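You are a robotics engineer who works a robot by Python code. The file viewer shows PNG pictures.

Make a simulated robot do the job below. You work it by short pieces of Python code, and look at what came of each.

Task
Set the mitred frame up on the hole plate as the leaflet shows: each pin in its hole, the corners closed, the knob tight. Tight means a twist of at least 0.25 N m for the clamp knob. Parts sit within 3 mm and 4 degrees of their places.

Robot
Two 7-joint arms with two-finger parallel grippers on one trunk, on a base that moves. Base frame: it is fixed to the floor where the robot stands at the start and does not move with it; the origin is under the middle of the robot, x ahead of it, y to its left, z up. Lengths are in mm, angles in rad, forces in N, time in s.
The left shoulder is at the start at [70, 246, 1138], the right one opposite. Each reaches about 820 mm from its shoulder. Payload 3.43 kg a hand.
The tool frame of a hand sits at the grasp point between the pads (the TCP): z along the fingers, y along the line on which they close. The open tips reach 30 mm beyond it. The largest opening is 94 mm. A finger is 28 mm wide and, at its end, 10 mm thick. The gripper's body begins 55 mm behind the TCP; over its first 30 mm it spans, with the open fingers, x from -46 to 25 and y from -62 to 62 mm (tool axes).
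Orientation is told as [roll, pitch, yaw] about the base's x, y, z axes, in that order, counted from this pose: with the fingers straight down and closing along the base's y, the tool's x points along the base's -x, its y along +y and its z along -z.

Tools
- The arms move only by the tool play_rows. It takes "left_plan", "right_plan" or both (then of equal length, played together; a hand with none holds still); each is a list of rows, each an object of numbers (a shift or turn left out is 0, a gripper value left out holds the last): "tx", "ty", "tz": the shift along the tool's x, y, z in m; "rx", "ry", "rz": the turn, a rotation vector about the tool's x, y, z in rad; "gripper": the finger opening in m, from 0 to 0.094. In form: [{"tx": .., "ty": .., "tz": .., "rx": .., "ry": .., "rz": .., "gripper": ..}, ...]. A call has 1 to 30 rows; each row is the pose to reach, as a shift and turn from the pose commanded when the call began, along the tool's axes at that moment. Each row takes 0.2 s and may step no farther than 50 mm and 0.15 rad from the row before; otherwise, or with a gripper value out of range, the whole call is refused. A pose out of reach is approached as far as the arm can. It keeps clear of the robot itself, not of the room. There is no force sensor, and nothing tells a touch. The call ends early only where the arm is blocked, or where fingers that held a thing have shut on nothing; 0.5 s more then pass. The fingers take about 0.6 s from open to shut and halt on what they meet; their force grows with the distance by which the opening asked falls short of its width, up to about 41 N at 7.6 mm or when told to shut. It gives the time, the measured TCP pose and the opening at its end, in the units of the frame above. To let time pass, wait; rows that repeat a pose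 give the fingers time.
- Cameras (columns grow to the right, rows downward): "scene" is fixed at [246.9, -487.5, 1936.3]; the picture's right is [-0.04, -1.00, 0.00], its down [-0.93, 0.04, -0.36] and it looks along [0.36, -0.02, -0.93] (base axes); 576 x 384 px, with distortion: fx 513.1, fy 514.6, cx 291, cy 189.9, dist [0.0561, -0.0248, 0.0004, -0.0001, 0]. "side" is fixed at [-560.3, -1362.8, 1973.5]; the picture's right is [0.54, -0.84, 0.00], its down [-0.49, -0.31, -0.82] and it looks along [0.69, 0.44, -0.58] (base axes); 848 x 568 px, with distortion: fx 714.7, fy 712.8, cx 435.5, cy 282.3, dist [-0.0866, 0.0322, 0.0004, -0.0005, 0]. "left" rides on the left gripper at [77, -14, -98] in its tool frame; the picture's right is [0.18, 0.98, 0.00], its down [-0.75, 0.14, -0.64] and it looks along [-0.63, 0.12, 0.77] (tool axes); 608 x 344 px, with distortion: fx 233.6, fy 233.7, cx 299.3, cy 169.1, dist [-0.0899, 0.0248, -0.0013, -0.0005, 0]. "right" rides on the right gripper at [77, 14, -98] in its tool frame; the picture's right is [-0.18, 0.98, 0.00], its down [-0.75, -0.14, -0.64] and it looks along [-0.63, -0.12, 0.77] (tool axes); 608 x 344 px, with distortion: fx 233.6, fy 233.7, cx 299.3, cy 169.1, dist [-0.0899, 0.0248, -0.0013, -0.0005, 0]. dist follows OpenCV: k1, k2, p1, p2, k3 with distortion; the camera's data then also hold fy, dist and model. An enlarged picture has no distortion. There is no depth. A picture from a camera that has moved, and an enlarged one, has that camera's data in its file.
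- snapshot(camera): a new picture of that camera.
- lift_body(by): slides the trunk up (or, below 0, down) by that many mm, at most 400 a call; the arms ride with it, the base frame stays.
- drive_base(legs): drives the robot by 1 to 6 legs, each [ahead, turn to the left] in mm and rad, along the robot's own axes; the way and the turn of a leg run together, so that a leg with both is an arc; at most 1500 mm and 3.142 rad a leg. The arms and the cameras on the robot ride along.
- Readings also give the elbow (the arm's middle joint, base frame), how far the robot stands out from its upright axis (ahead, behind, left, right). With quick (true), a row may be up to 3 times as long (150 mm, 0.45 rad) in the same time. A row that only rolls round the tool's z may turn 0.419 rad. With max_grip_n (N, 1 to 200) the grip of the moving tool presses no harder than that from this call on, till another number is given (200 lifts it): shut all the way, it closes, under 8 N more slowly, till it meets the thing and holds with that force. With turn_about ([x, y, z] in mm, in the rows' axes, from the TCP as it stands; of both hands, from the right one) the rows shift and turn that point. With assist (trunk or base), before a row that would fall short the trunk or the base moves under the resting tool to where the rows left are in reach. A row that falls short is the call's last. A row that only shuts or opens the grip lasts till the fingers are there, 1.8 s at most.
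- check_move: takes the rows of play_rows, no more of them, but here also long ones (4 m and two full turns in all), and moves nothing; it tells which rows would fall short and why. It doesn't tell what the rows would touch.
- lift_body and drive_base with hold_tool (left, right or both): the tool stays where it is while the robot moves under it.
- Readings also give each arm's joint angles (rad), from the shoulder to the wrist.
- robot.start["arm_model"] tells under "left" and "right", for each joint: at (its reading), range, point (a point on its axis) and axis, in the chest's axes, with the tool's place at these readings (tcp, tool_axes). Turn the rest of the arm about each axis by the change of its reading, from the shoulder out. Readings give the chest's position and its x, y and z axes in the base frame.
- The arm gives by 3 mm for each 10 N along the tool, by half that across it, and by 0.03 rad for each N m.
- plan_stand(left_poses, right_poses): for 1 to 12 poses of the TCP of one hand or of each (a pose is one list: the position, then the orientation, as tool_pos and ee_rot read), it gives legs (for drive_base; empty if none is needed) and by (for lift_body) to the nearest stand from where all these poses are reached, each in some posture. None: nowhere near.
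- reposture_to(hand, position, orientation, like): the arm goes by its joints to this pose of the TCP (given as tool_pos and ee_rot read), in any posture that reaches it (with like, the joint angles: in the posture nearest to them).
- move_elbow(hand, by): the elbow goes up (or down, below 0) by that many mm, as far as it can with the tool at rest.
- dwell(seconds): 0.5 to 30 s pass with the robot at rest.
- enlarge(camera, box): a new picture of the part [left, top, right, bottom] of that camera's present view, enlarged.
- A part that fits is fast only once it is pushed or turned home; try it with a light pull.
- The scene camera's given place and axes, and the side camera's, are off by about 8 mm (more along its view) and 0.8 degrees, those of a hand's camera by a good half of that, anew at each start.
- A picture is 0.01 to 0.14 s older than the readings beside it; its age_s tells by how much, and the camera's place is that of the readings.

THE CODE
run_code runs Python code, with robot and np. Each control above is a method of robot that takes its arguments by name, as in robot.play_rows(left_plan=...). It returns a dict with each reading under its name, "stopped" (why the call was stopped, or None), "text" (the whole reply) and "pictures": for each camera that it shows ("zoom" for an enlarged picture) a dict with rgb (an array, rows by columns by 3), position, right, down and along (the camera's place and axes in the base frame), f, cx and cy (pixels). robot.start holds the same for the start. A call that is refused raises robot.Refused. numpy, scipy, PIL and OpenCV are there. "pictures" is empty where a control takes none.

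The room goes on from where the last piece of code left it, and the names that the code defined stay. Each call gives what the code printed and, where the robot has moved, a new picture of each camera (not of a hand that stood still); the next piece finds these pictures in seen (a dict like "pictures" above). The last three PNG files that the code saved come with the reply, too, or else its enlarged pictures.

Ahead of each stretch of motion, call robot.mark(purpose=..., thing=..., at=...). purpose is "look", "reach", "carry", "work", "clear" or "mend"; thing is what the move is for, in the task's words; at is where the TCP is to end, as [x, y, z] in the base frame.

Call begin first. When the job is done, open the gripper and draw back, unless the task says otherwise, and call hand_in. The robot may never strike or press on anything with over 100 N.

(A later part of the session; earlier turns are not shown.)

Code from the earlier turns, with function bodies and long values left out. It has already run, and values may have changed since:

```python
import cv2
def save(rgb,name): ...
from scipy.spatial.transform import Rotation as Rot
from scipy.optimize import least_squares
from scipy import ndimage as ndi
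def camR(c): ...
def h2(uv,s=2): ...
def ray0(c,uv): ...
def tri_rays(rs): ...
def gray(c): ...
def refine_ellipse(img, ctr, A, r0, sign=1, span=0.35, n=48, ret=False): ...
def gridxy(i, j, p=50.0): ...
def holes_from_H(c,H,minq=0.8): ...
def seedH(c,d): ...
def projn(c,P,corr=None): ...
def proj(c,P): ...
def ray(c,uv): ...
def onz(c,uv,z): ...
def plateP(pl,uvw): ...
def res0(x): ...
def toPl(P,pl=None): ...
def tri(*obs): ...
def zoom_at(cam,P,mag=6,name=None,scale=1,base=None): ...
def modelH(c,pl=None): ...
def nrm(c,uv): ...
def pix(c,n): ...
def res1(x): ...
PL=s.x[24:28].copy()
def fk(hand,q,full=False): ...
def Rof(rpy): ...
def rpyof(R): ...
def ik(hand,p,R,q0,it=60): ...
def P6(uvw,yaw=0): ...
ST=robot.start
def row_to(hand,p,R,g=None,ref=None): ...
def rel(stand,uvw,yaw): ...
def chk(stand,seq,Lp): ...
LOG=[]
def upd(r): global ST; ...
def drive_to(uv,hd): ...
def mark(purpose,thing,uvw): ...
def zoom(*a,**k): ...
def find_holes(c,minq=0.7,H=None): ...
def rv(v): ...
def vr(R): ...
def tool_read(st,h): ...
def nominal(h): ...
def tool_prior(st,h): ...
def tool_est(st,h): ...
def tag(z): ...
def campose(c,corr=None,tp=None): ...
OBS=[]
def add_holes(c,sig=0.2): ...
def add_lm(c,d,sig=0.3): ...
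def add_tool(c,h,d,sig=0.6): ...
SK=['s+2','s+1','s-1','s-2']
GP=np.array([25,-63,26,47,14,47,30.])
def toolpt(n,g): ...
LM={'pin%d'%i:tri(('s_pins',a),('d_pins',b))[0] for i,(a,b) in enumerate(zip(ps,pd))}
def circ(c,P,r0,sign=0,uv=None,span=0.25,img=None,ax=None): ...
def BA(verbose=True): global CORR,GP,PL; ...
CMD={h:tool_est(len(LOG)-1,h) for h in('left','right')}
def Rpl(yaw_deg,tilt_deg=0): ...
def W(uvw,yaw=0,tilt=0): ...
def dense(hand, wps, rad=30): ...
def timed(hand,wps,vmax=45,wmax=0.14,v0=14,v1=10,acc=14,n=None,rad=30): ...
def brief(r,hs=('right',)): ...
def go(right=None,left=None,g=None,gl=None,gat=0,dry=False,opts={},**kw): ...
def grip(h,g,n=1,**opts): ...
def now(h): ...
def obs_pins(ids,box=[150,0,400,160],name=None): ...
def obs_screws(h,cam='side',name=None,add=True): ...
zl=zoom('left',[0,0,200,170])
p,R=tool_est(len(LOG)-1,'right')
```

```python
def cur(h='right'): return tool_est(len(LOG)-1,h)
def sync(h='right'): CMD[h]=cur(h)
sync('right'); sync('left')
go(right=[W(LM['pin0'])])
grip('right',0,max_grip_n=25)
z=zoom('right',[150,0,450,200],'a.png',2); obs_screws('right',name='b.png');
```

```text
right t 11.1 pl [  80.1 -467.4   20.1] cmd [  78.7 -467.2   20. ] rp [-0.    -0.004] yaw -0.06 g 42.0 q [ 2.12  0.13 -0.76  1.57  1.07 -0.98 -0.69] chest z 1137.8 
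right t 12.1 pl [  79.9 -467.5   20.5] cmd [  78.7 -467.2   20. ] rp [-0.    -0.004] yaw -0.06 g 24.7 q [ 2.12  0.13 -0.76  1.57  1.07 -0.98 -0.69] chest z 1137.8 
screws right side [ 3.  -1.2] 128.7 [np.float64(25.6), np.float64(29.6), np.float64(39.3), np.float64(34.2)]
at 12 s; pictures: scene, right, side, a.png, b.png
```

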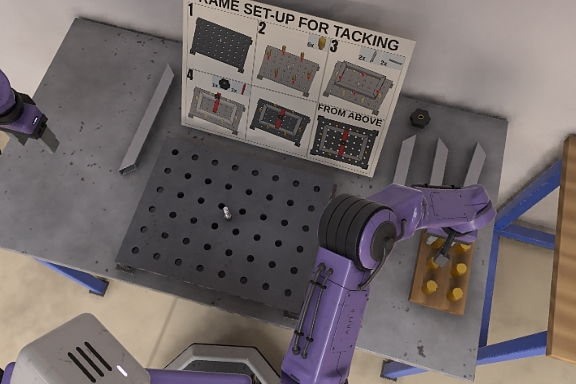

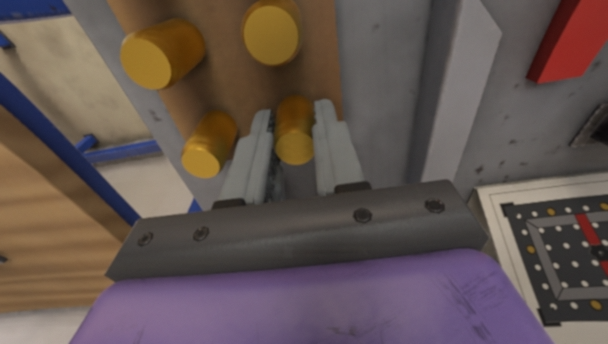

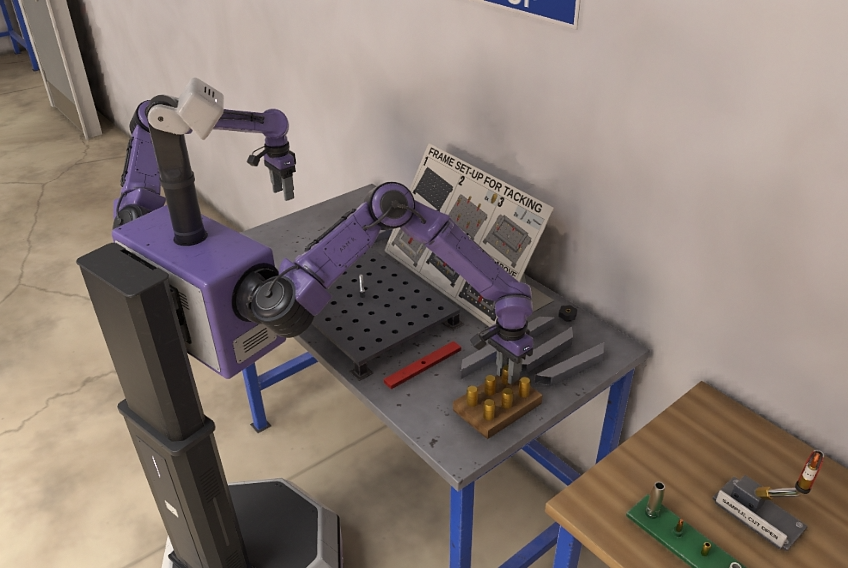

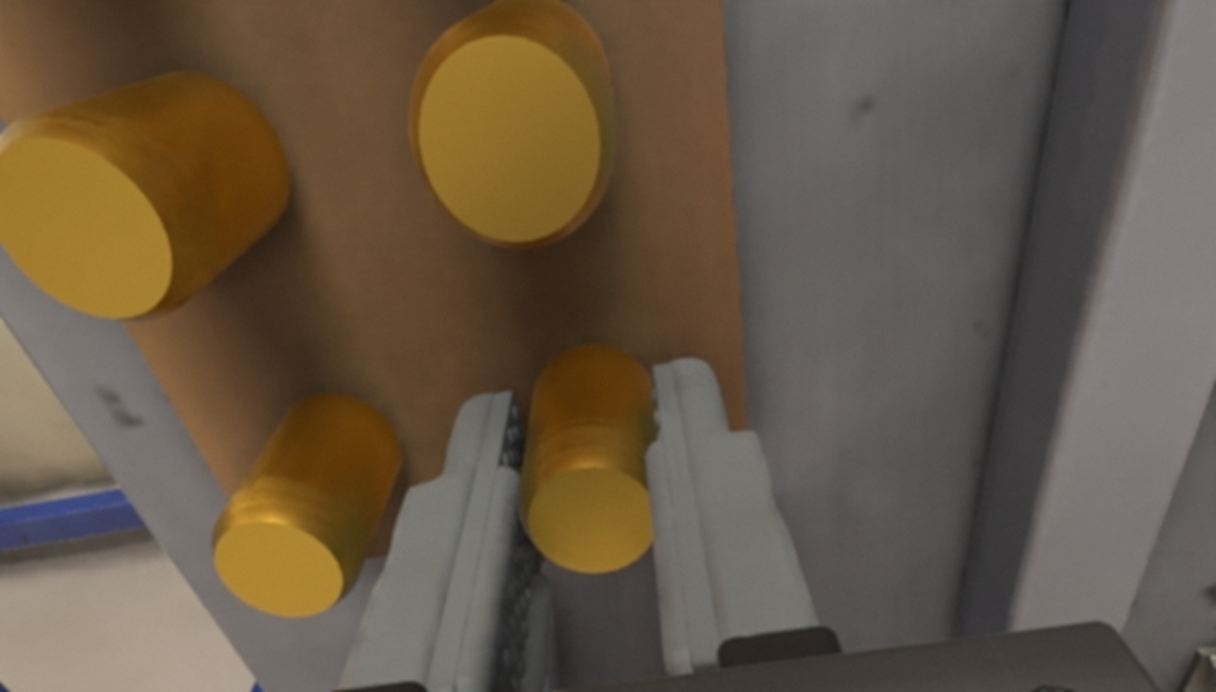

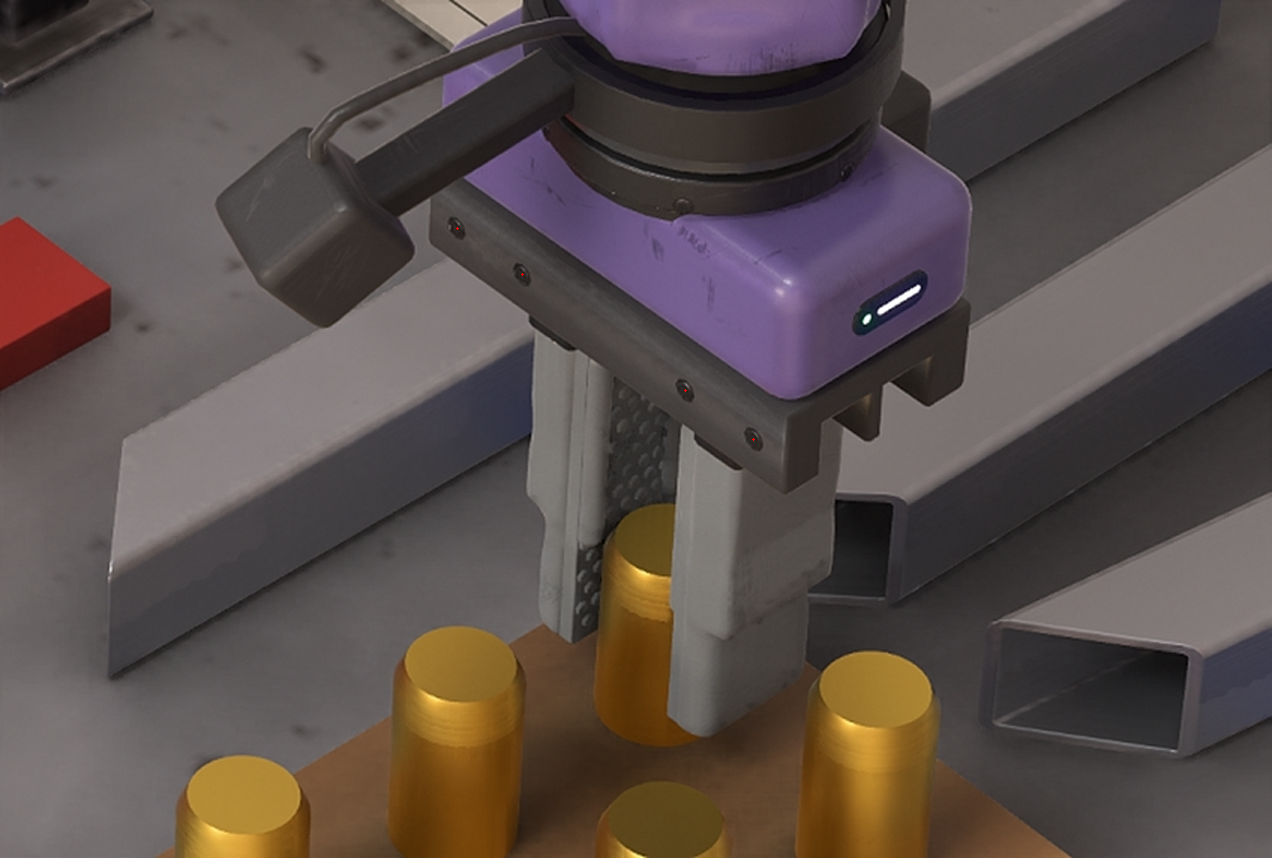

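```python
obs_pins([0,1,2,3],[110,0,410,190]); BA(False)
p,R=cur(); HELD=(R.T@(plateP(PL,LM['pin0'])-p),R.T@[0,0,-1.]); print(toPl(p),HELD)
HOLES={'FR':(125,-75),'FL':(125,75),'L':(25,175),'NL':(-125,75),'NR':(-125,-75),'R':(-25,-175)}
def up(h,dz,r=None):
    w=(CMD[h][0]+[0,0,dz],CMD[h][1]); return w if r is None else w+(r,)
h=HOLES['FR']; mark('carry','pin',[*h,42])
go(right=[up('right',100,60),W([*h,125])+(45,),W([*h,74])],v0=8)
z=zoom('right',[150,0,450,200],'a.png',2); zoom_at('side',cur()[0]-[0,0,30],7,'b.png',1.5); zoom_at('scene',cur()[0]-[0,0,50],6,'c.png',2);
```

```text
[  79.768 -467.496   21.918] (array([1.229, 0.159, 1.82 ]), array([ 0.004, -0.002,  1.   ]))
right t 13.7 pl [  84.3 -414.3  116.4] cmd [  84.3 -414.3  116.4] rp [ 0.001 -0.002] yaw 0.06 g 0.1 q [ 2.32 -0.08 -0.79  1.68  1.05 -1.16 -0.5 ] chest z 1137.8 STOPPED: stopped in row 5 (right hand): the held thing left the tool; the commanded pose is now the measured one
time_s: 13.7
left_tool_pos: [755.1, 15.8, 1018.7]
left_ee_rot: [-0.003, 0.001, -0.304]
left_gripper_width: 55.7
left_joint angles: [2.409, 0.642, 0.476, 1.464, -0.408, -1.473, 0.541]
left_elbow: [449.8, 128.6, 1299.0]
right_tool_pos: [580.3, -781.9, 964.8]
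right_ee_rot: [0.001, -0.002, -0.304]
right_gripper_width: 0.1
right_joint angles: [2.321, -0.075, -0.791, 1.679, 1.047, -1.161, -0.497]
right_elbow: [436.6, -528.3, 1321.8]
right joints allow a turn about the tool's z of: [3.491, -3.84]
trunk travel left (down, up): [-718.0, 122.0]
robot x, y, heading: [161.4, -257.0, -0.097]
stands out: [623.0, 272.0, 484.0, 546.0]
chest position: [164.2, -256.4, 1137.8]
chest axes: [[0.9954, -0.0953, -0.0001], [0.0953, 0.9954, 0.001], [0.0, -0.001, 1.0]]
stopped in row 5 (right hand): the held thing left the tool; the commanded pose is now the measured one
at 14 s; pictures: scene, right, side, a.png, b.png, c.png
```

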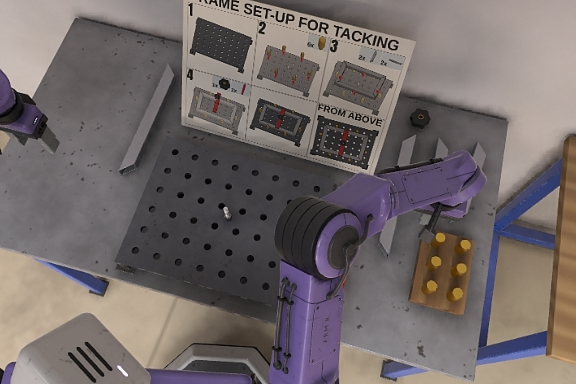

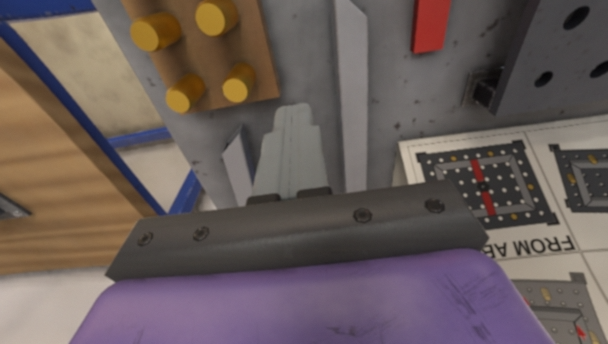

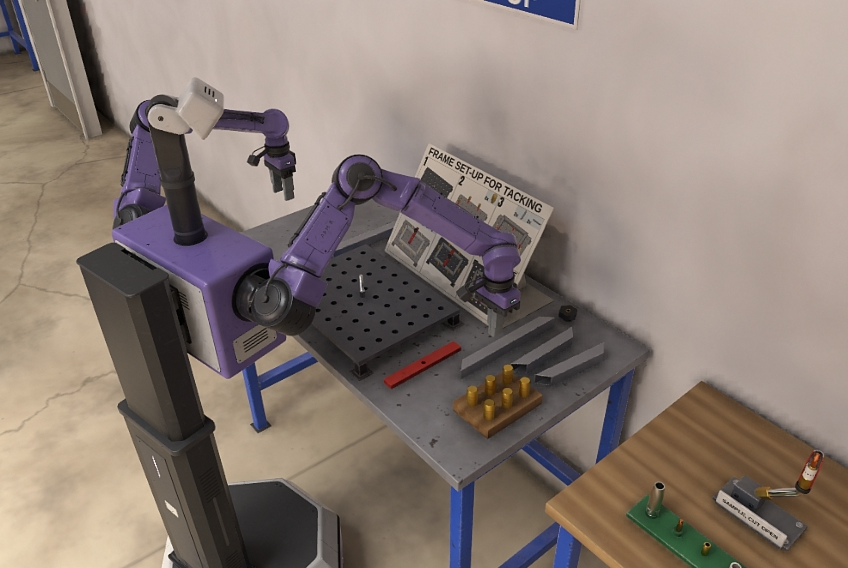

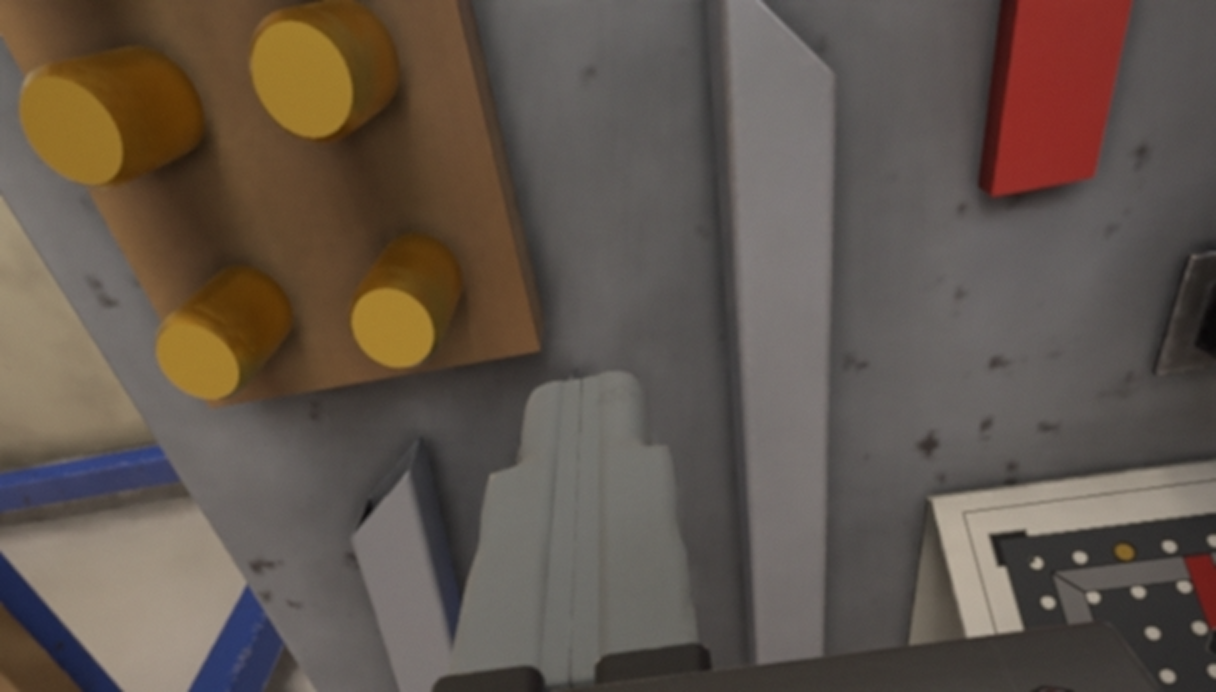

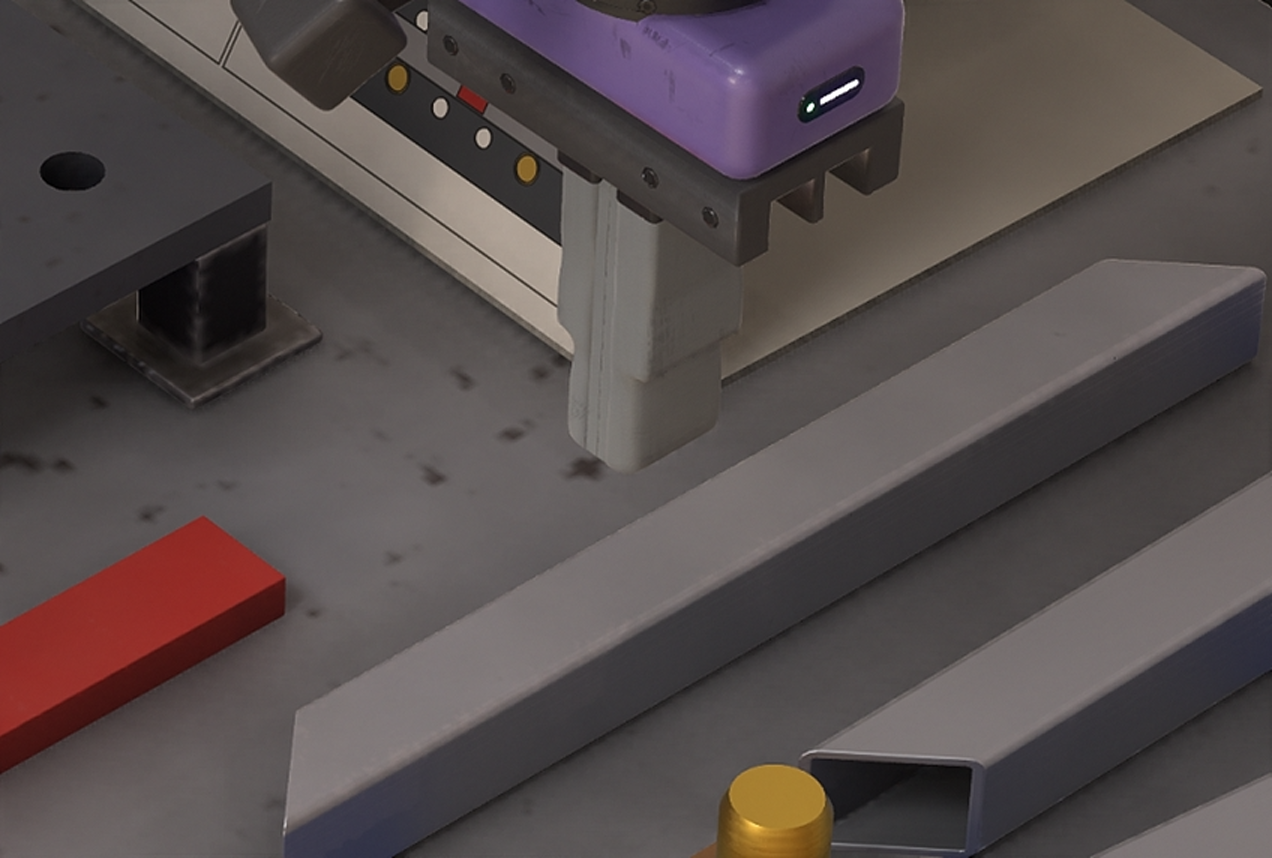

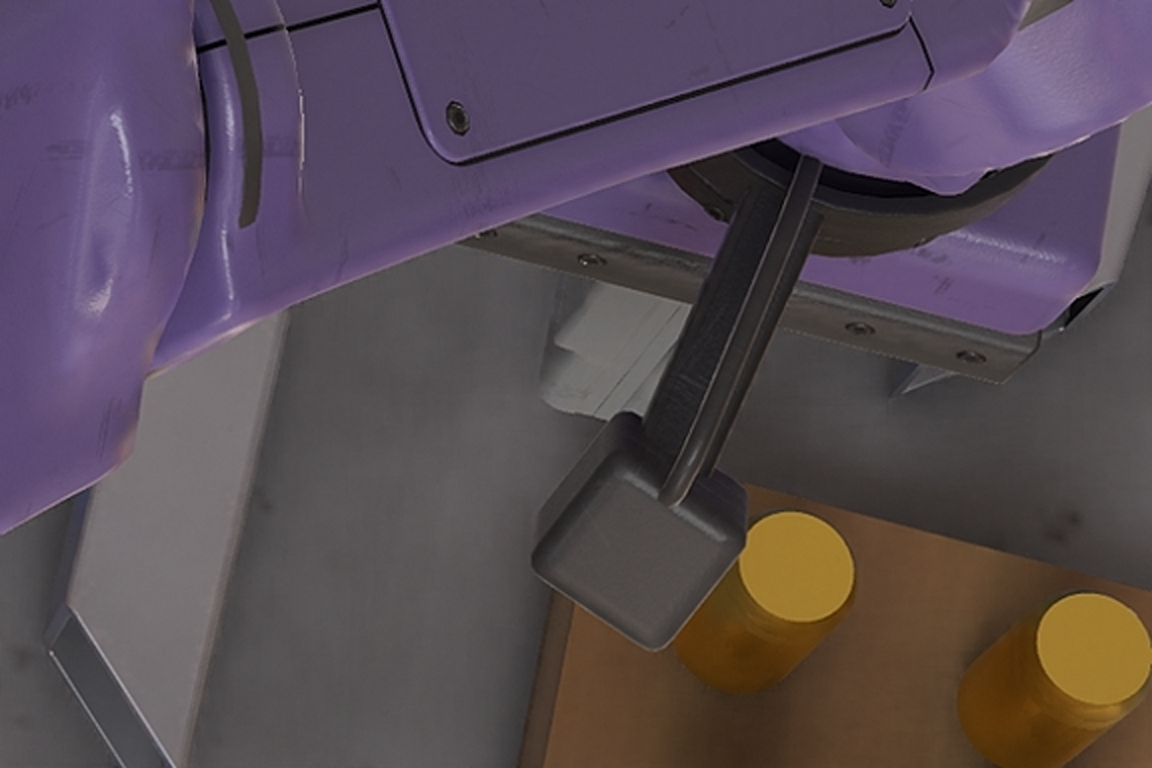

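```python
zs=zoom_at('scene',plateP(PL,[23,-495,10]),5); zd=zoom_at('side',plateP(PL,[23,-495,0]),7,'a.png',2)
for i in range(6):
    P=plateP(PL,LM['pin%d'%i]); a=circ(zs,P,10.5,-1,span=.15); b=circ(zd,P,10.5,-1,span=.15)
    Q,e=tri_rays([ray(zs,a[0]),ray(zd,b[0])]); print(i,toPl(Q)-LM['pin%d'%i],e,a[2],b[2])
old=CMD['right']; CMD['right']=W(LM['pin0'])
for p,R in timed('right',[up('right',100,60),W([125,-75,125])+(45,),W([125,-75,74])],v0=8): print(toPl(p))
CMD['right']=old
zoom('scene',[305,28,335,52],'b.png',2);
```

```text
0 [ 0.457  0.206 -0.021] [0.0, 0.0] 0.9791666666666666 0.875
1 [-0.083 -0.074  0.013] [0.03, 0.03] 1.0 0.8541666666666666
2 [-0.06  -0.1    0.082] [0.05, 0.05] 1.0 0.7916666666666666
3 [ 0.001 -0.014  0.027] [0.04, 0.04] 0.9791666666666666 0.7916666666666666
4 [ 0.04  -0.006 -0.024] [0.05, 0.05] 0.9583333333333334 0.8125
5 [-0.011 -0.049 -0.134] [0.11, 0.11] 0.9583333333333334 0.875
[  78.547 -467.334   30.359]
[  78.547 -467.334   53.315]
[  79.305 -460.93    87.952]
[  83.188 -428.14   113.677]
[  88.138 -386.328  120.954]
[  93.18  -343.748  121.639]
[  98.222 -301.164  122.171]
[ 103.264 -258.58   122.704]
[ 108.306 -215.997  123.237]
[ 113.348 -173.413  123.769]
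[ 118.348 -131.178  124.297]
[122.51  -96.028 120.294]
[124.61  -78.291 101.011]
[124.99  -75.087  83.245]
[125. -75.  74.]
at 14 s; pictures: a.png, b.png
```

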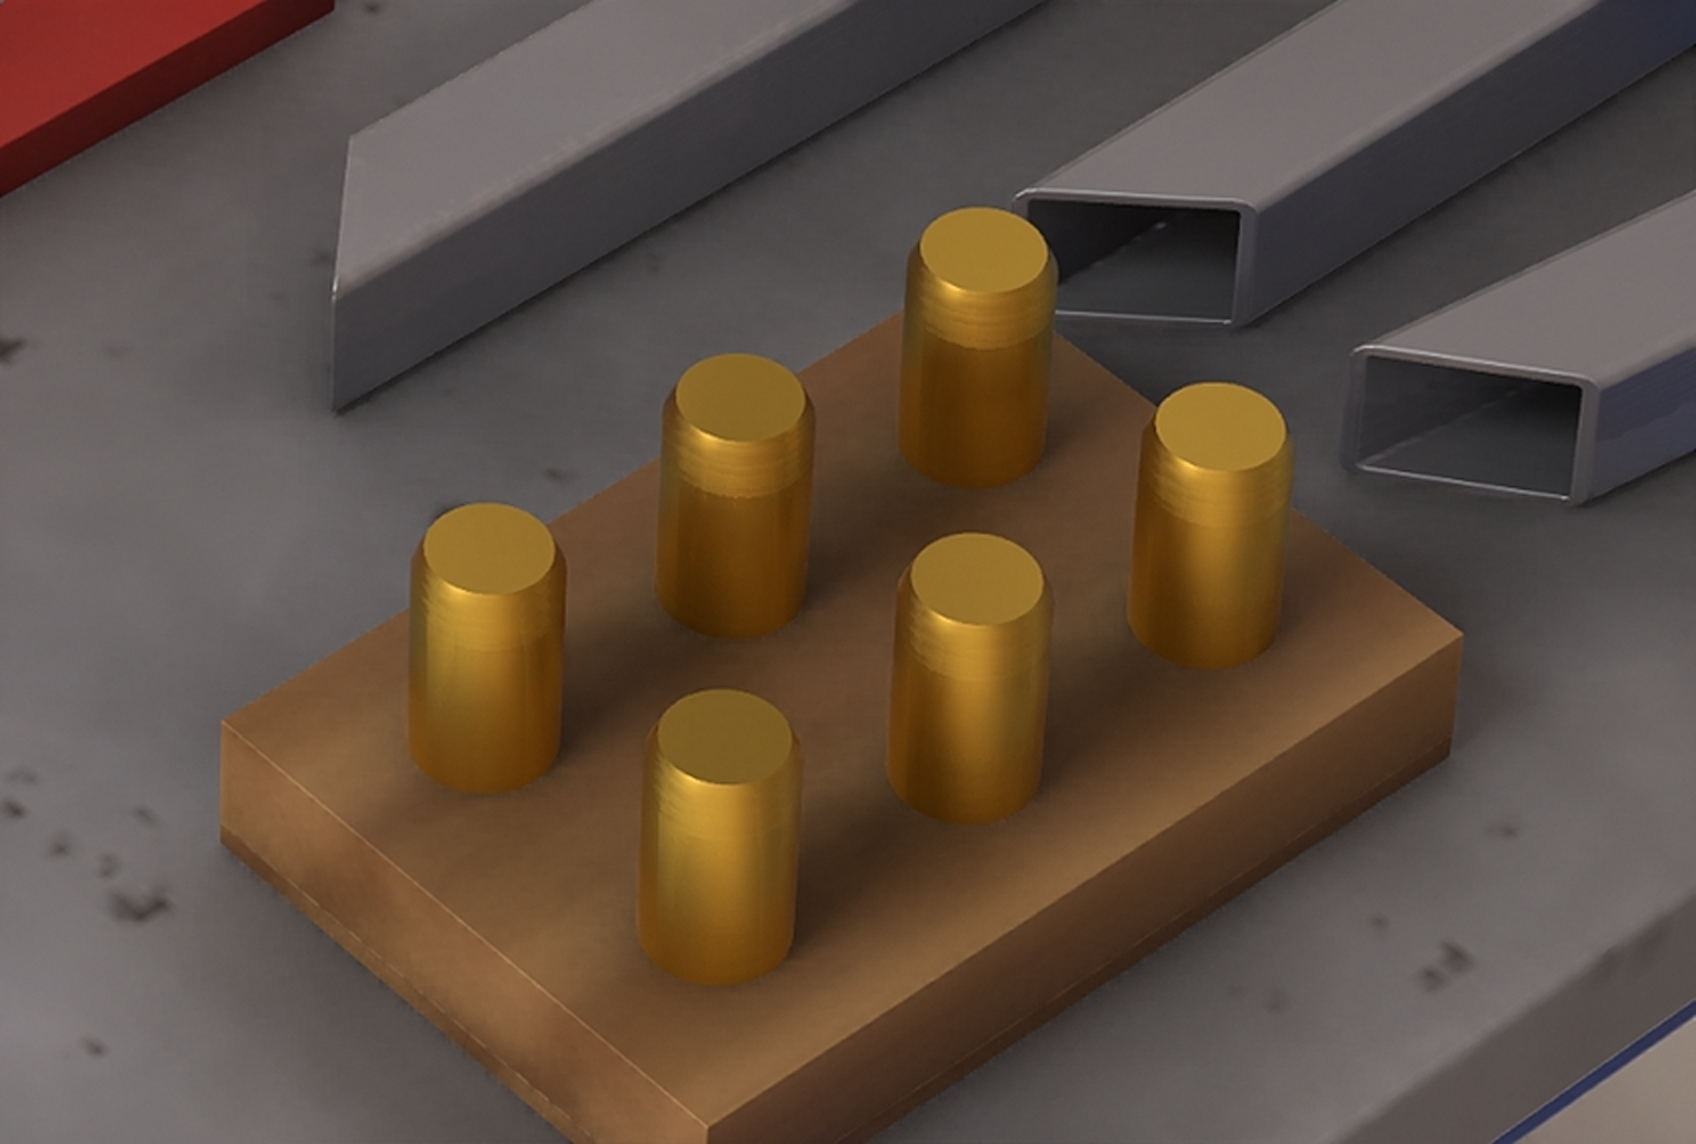

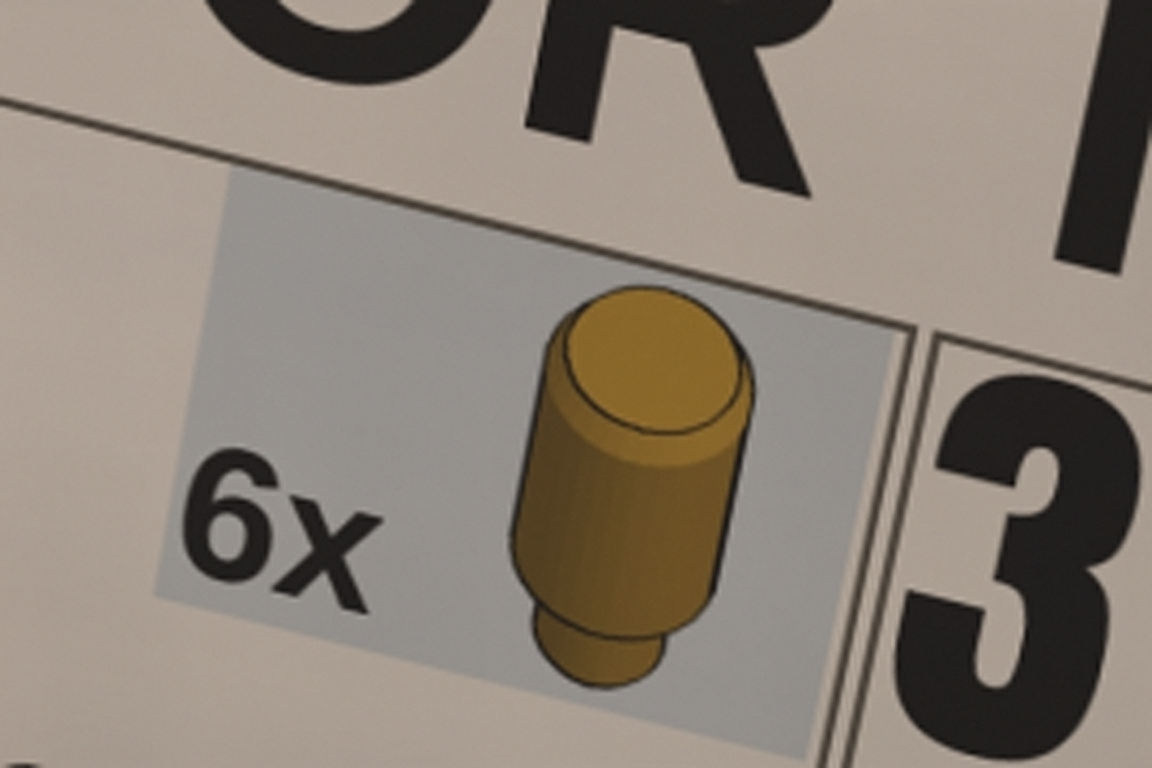

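```python
obs_pins([1,2,3],[120,0,330,130]); obs_screws('right'); BA(False); sync()
print(toPl(cur()[0]))
P0=LM['pin0']+[0.46,0.2,0]
mark('mend','pin',P0+[0,0,-5])
go(right=[W(P0+[0,0,70])+(25,),W(P0+[0,0,-5])],g=42,v0=6,acc=8)
def report_pin(i,ids,P=None):
    obs_pins(ids,[90,0,410,200]); obs_screws('right'); BA(False)
    p,R=cur(); P=LM['pin%d'%i] if P is None else P
    out=(R.T@(plateP(PL,P)-p),R.T@[0,0,-1.]); print('tool',toPl(p),'pin in tool',*out); return out
HELD=report_pin(0,[1,2,3],P0)
```

```text
screws right side [-0.8 -3.4] 121.4 [np.float64(29.2), np.float64(26.8), np.float64(30.7), np.float64(34.7)]
[  85.115 -413.836  117.453]
right t 15.8 pl [  80.1 -466.1   15.7] cmd [  79.  -467.1   15.1] rp [ 0.001 -0.002] yaw 0.07 g 42.5 q [ 2.12  0.14 -0.74  1.57  1.06 -0.96 -0.69] chest z 1139.0 
pin 1 rejected (array([223.678, 295.796]), np.float64(10.589486255240168), 0.6666666666666666, 2.371155543589179)
screws right side [ 2.  -1.2] 134.1 [np.float64(30.8), np.float64(30.5), np.float64(36.7), np.float64(36.1)]
tool [  79.051 -466.605   16.777] pin in tool [ 0.035 -0.527 -3.311] [ 0.002 -0.001  1.   ]
at 16 s; pictures: scene, right, side, 129_zoom.png, 132_zoom.png, 133_zoom.png
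```

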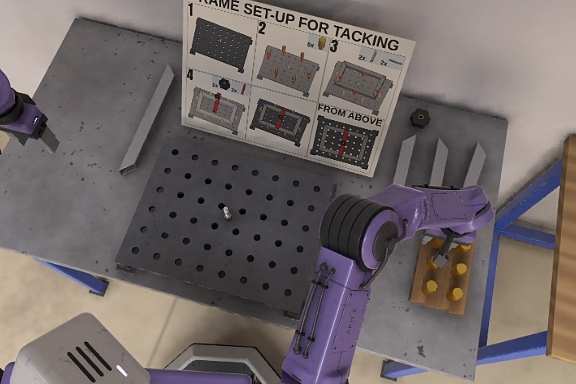

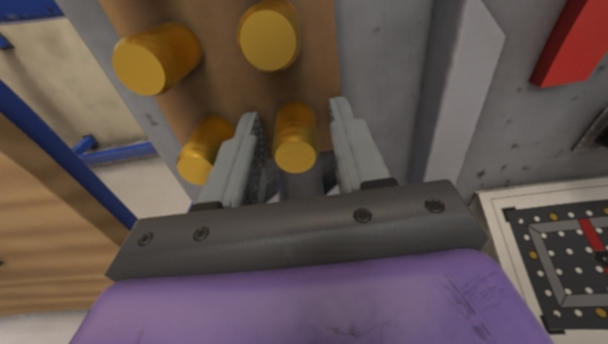

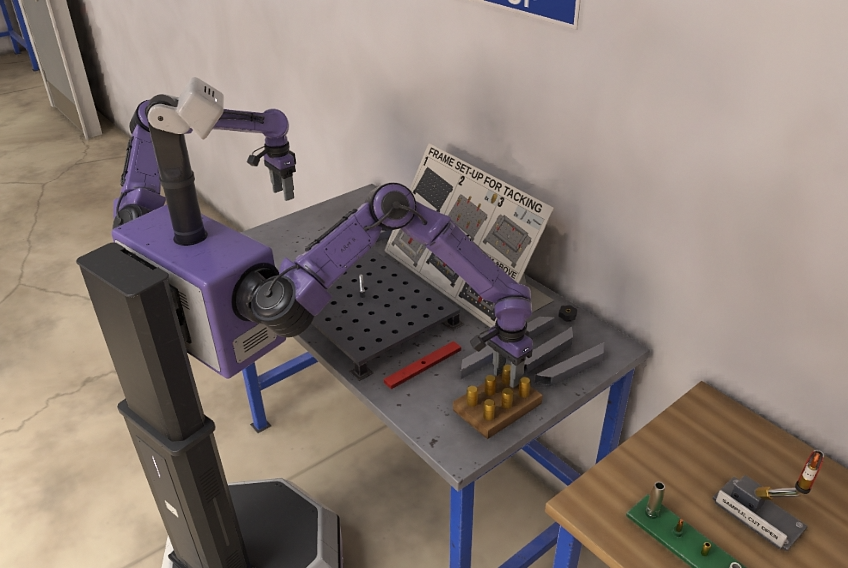

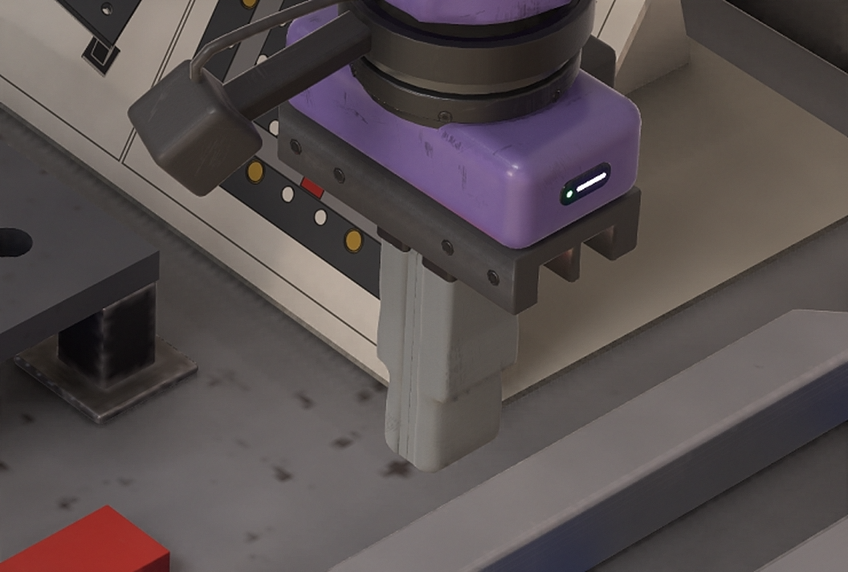

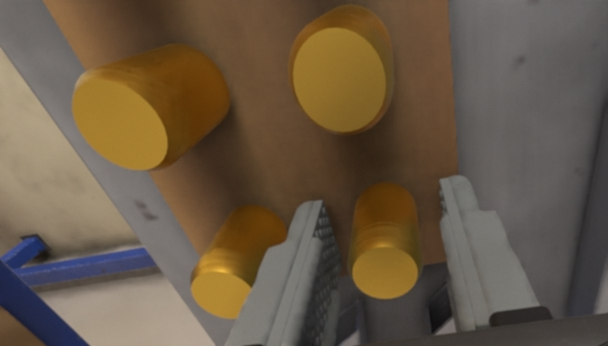

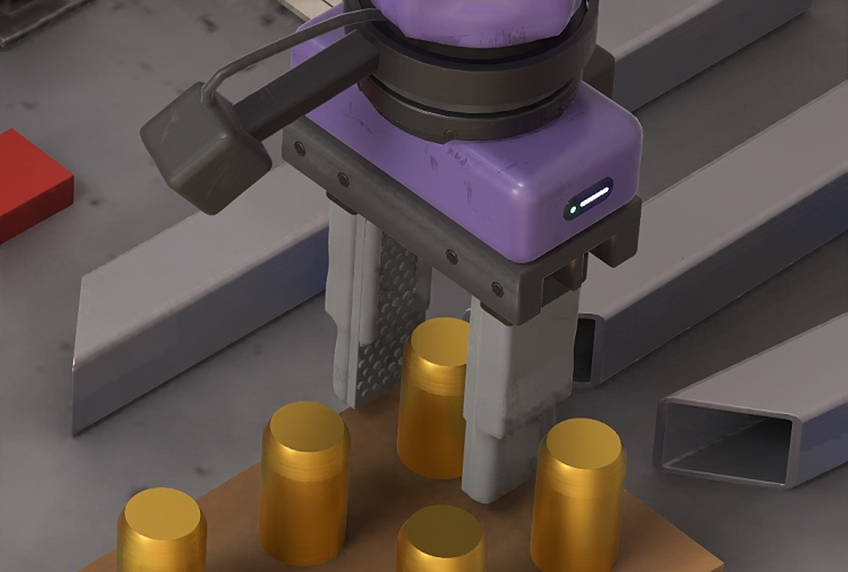

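```python
grip('right',0,max_grip_n=200)
za=zoom('right',[240,80,360,190])
mark('carry','pin',[125,-75,42])
go(right=[up('right',30)],vmax=4,v0=2,v1=4,acc=2)
zb=zoom('right',[240,80,360,190]); save(np.hstack([za['rgb'],zb['rgb']]),'a.png')
zd=zoom_at('side',cur()[0]-[0,0,35],12,'b.png',1.5)
```

```text
right t 16.5 pl [  80.1 -466.2   15.9] cmd [  79.  -467.2   15.2] rp [ 0.001 -0.004] yaw 0.06 g 24.3 q [ 2.12  0.14 -0.74  1.57  1.06 -0.96 -0.69] chest z 1139.0 
right t 18.7 pl [  79.4 -466.    46.5] cmd [  79.  -467.2   45.2] rp [ 0.001 -0.004] yaw 0.06 g 24.3 q [ 2.17  0.1  -0.78  1.6   1.06 -1.02 -0.66] chest z 1138.8
at 19 s; pictures: scene, right, side, a.png, b.png
```

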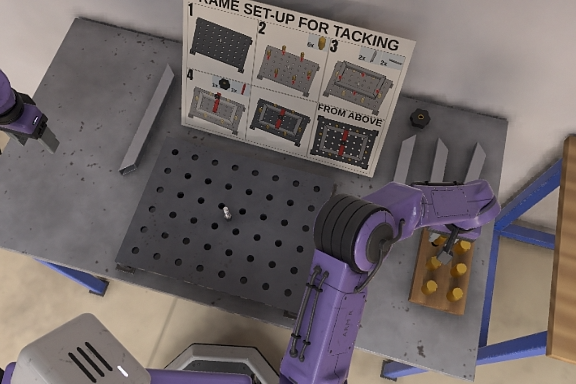

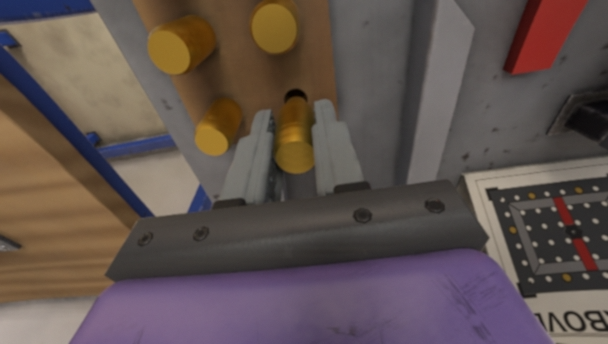

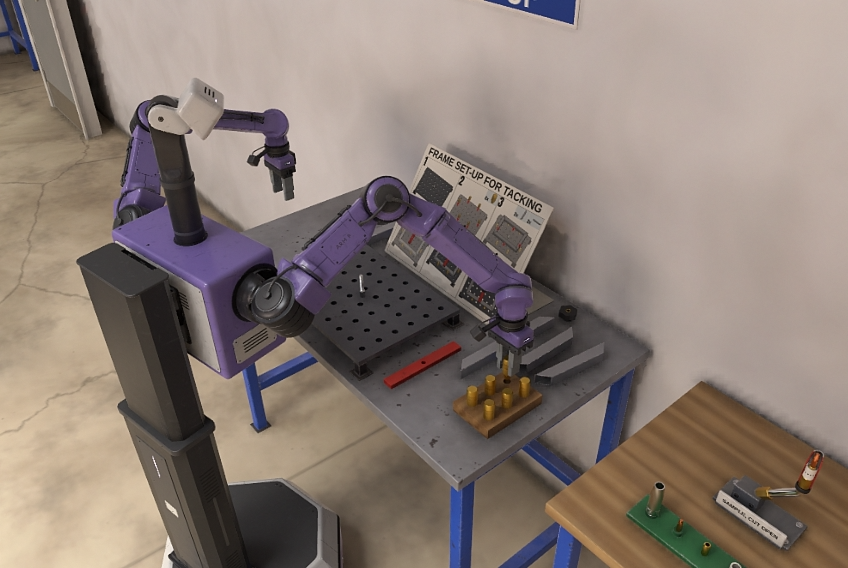

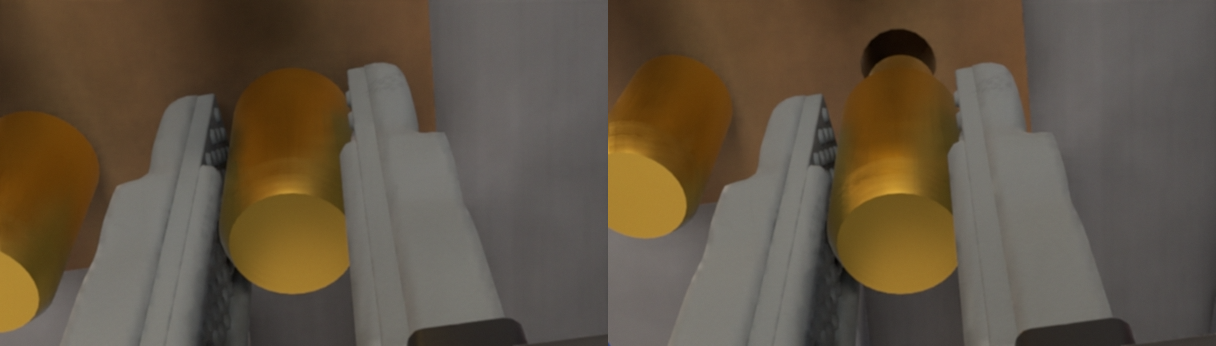

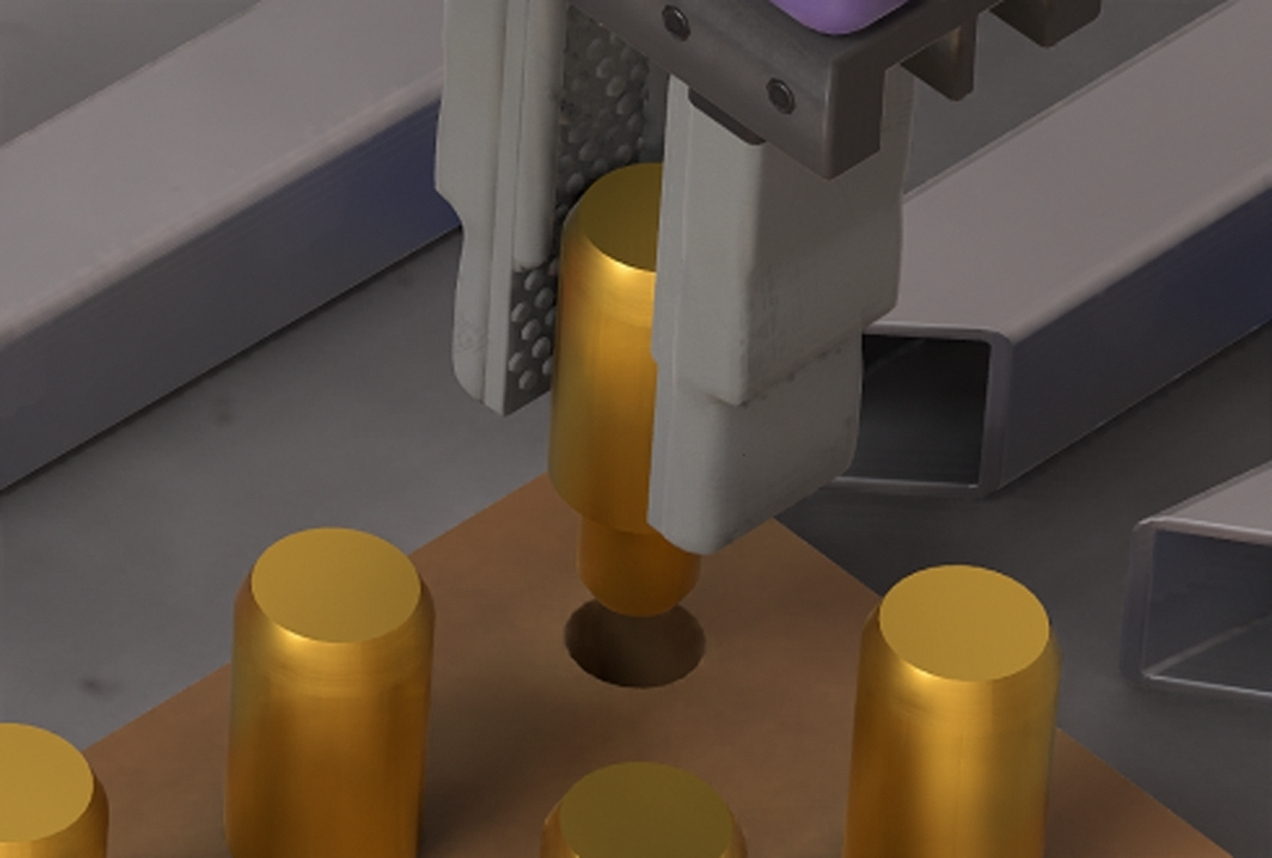

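```python
def obs_plate(h='right',box=None,name=None,minq=0.8):
    z=zoom(h,box or [90,0,520,215]); hs=find_holes(z,minq)
    if len(hs)>=5:
        src=np.array([gridxy(*q) for q in hs]); dst=np.array([v[0] for v in hs.values()])
    out={}
    for q,v in hs.items():
        r=circ(z,plateP(PL,np.r_[gridxy(*q),0]),8.0,1,uv=v[0],span=.2)
        if r and r[2]>=minq and abs(r[1]-8.03)<0.35: out[q]=r
    z['holes']=out; add_holes(z,0.25)
    if name:
        im=z['rgb'].copy()
        for v in out.values(): cv2.circle(im,tuple(int(round(a)) for a in v[0]),1,(255,0,0),-1)
        save(cv2.resize(im,None,fx=2,fy=2,interpolation=cv2.INTER_CUBIC),name)
    print('holes',len(out)); return z
def pin_in_hand(ztop,name=None):
    z=zoom('right',[240,80,360,190]); p,R=cur(); ax=(R[:,0],R[:,1])
    def hit(uv,zz):
        o,d=ray(z,uv); o=R.T@(o-p); d=R.T@d[0]; return o+d*(zz-o[2])/d[2]
    rgb=z['rgb'].astype(float); yel=rgb[...,0]-rgb[...,2]
    def arc(zz,r,angs):
        pts=[]
        for a in np.radians(angs):
            rs=np.linspace(r-3,r+3,61); Q=np.c_[rs*np.cos(a),rs*np.sin(a),np.full(61,zz)]
            uv=proj(z,p+Q@R.T); v=ndi.map_coordinates(yel,[uv[:,1],uv[:,0]],order=1); g=-np.gradient(ndi.gaussian_filter1d(v,2)); pts.append(Q[g.argmax(),:2])
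        pts=np.array(pts); s=least_squares(lambda c:np.linalg.norm(pts-c,axis=1)-r,[0,0],loss='cauchy',f_scale=.2); return np.r_[s.x,zz]
    top=arc(ztop,10.5,np.arange(135,240,5)); tip=arc(ztop+LSH,7.5,np.arange(-30,55,5))
    if name: save(cv2.resize(z['rgb'],None,fx=1.5,fy=1.5,interpolation=cv2.INTER_CUBIC),name)
    print('pin top',top,'shank',tip); return top,tip
LSH=58.5
obs_pins([1,2,3],[110,0,410,190]); obs_screws('right'); BA(False)
top,tip=pin_in_hand(HELD[0][2])
p,R=cur(); im=cv2.resize(zd['rgb'],None,fx=2,fy=2,interpolation=cv2.INTER_CUBIC)
th=np.linspace(0,2*np.pi,40)
for zz,r in((0,10.5),(42,12.5),(58.5,7.5),(62,5)):
    for uv in proj(zd,p+(top+np.c_[r*np.cos(th),r*np.sin(th),np.full(40,zz)])@R.T): cv2.circle(im,tuple(int(round(a)) for a in uv*2+.5),1,(0,255,255),-1)
save(im[150:950,550:1200],'c.png')
h=HOLES['FR']
go(right=[up('right',50,35),W([*h,105])+(30,),W([*h,64])])
obs_plate(name='a.png'); BA(False); top,tip=pin_in_hand(HELD[0][2],'b.png'); p,R=cur(); print(toPl(p),toPl(p+R@top),toPl(p+R@tip))
```

```text
screws right side [0.8 2.6] 130.7 [np.float64(28.1), np.float64(28.5), np.float64(37.5), np.float64(36.6)]
pin top [-0.414 -0.09  -3.311] shank [ 0.919 -0.002 55.189]
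right t 22.1 pl [125.3 -74.6  63.1] cmd [125. -75.  64.] rp [-0.004  0.   ] yaw 0.06 g 24.3 q [ 2.27 -0.22  0.01  1.41  0.44 -1.    0.54] chest z 1138.5 
holes 7
pin top [-0.259 -0.029 -3.311] shank [ 0.821  0.038 55.189]
[125.156 -74.268  63.685] [125.414 -74.288  66.996] [124.357 -74.373   8.496]
at 22 s; pictures: scene, right, side, c.png, a.png, b.png
```

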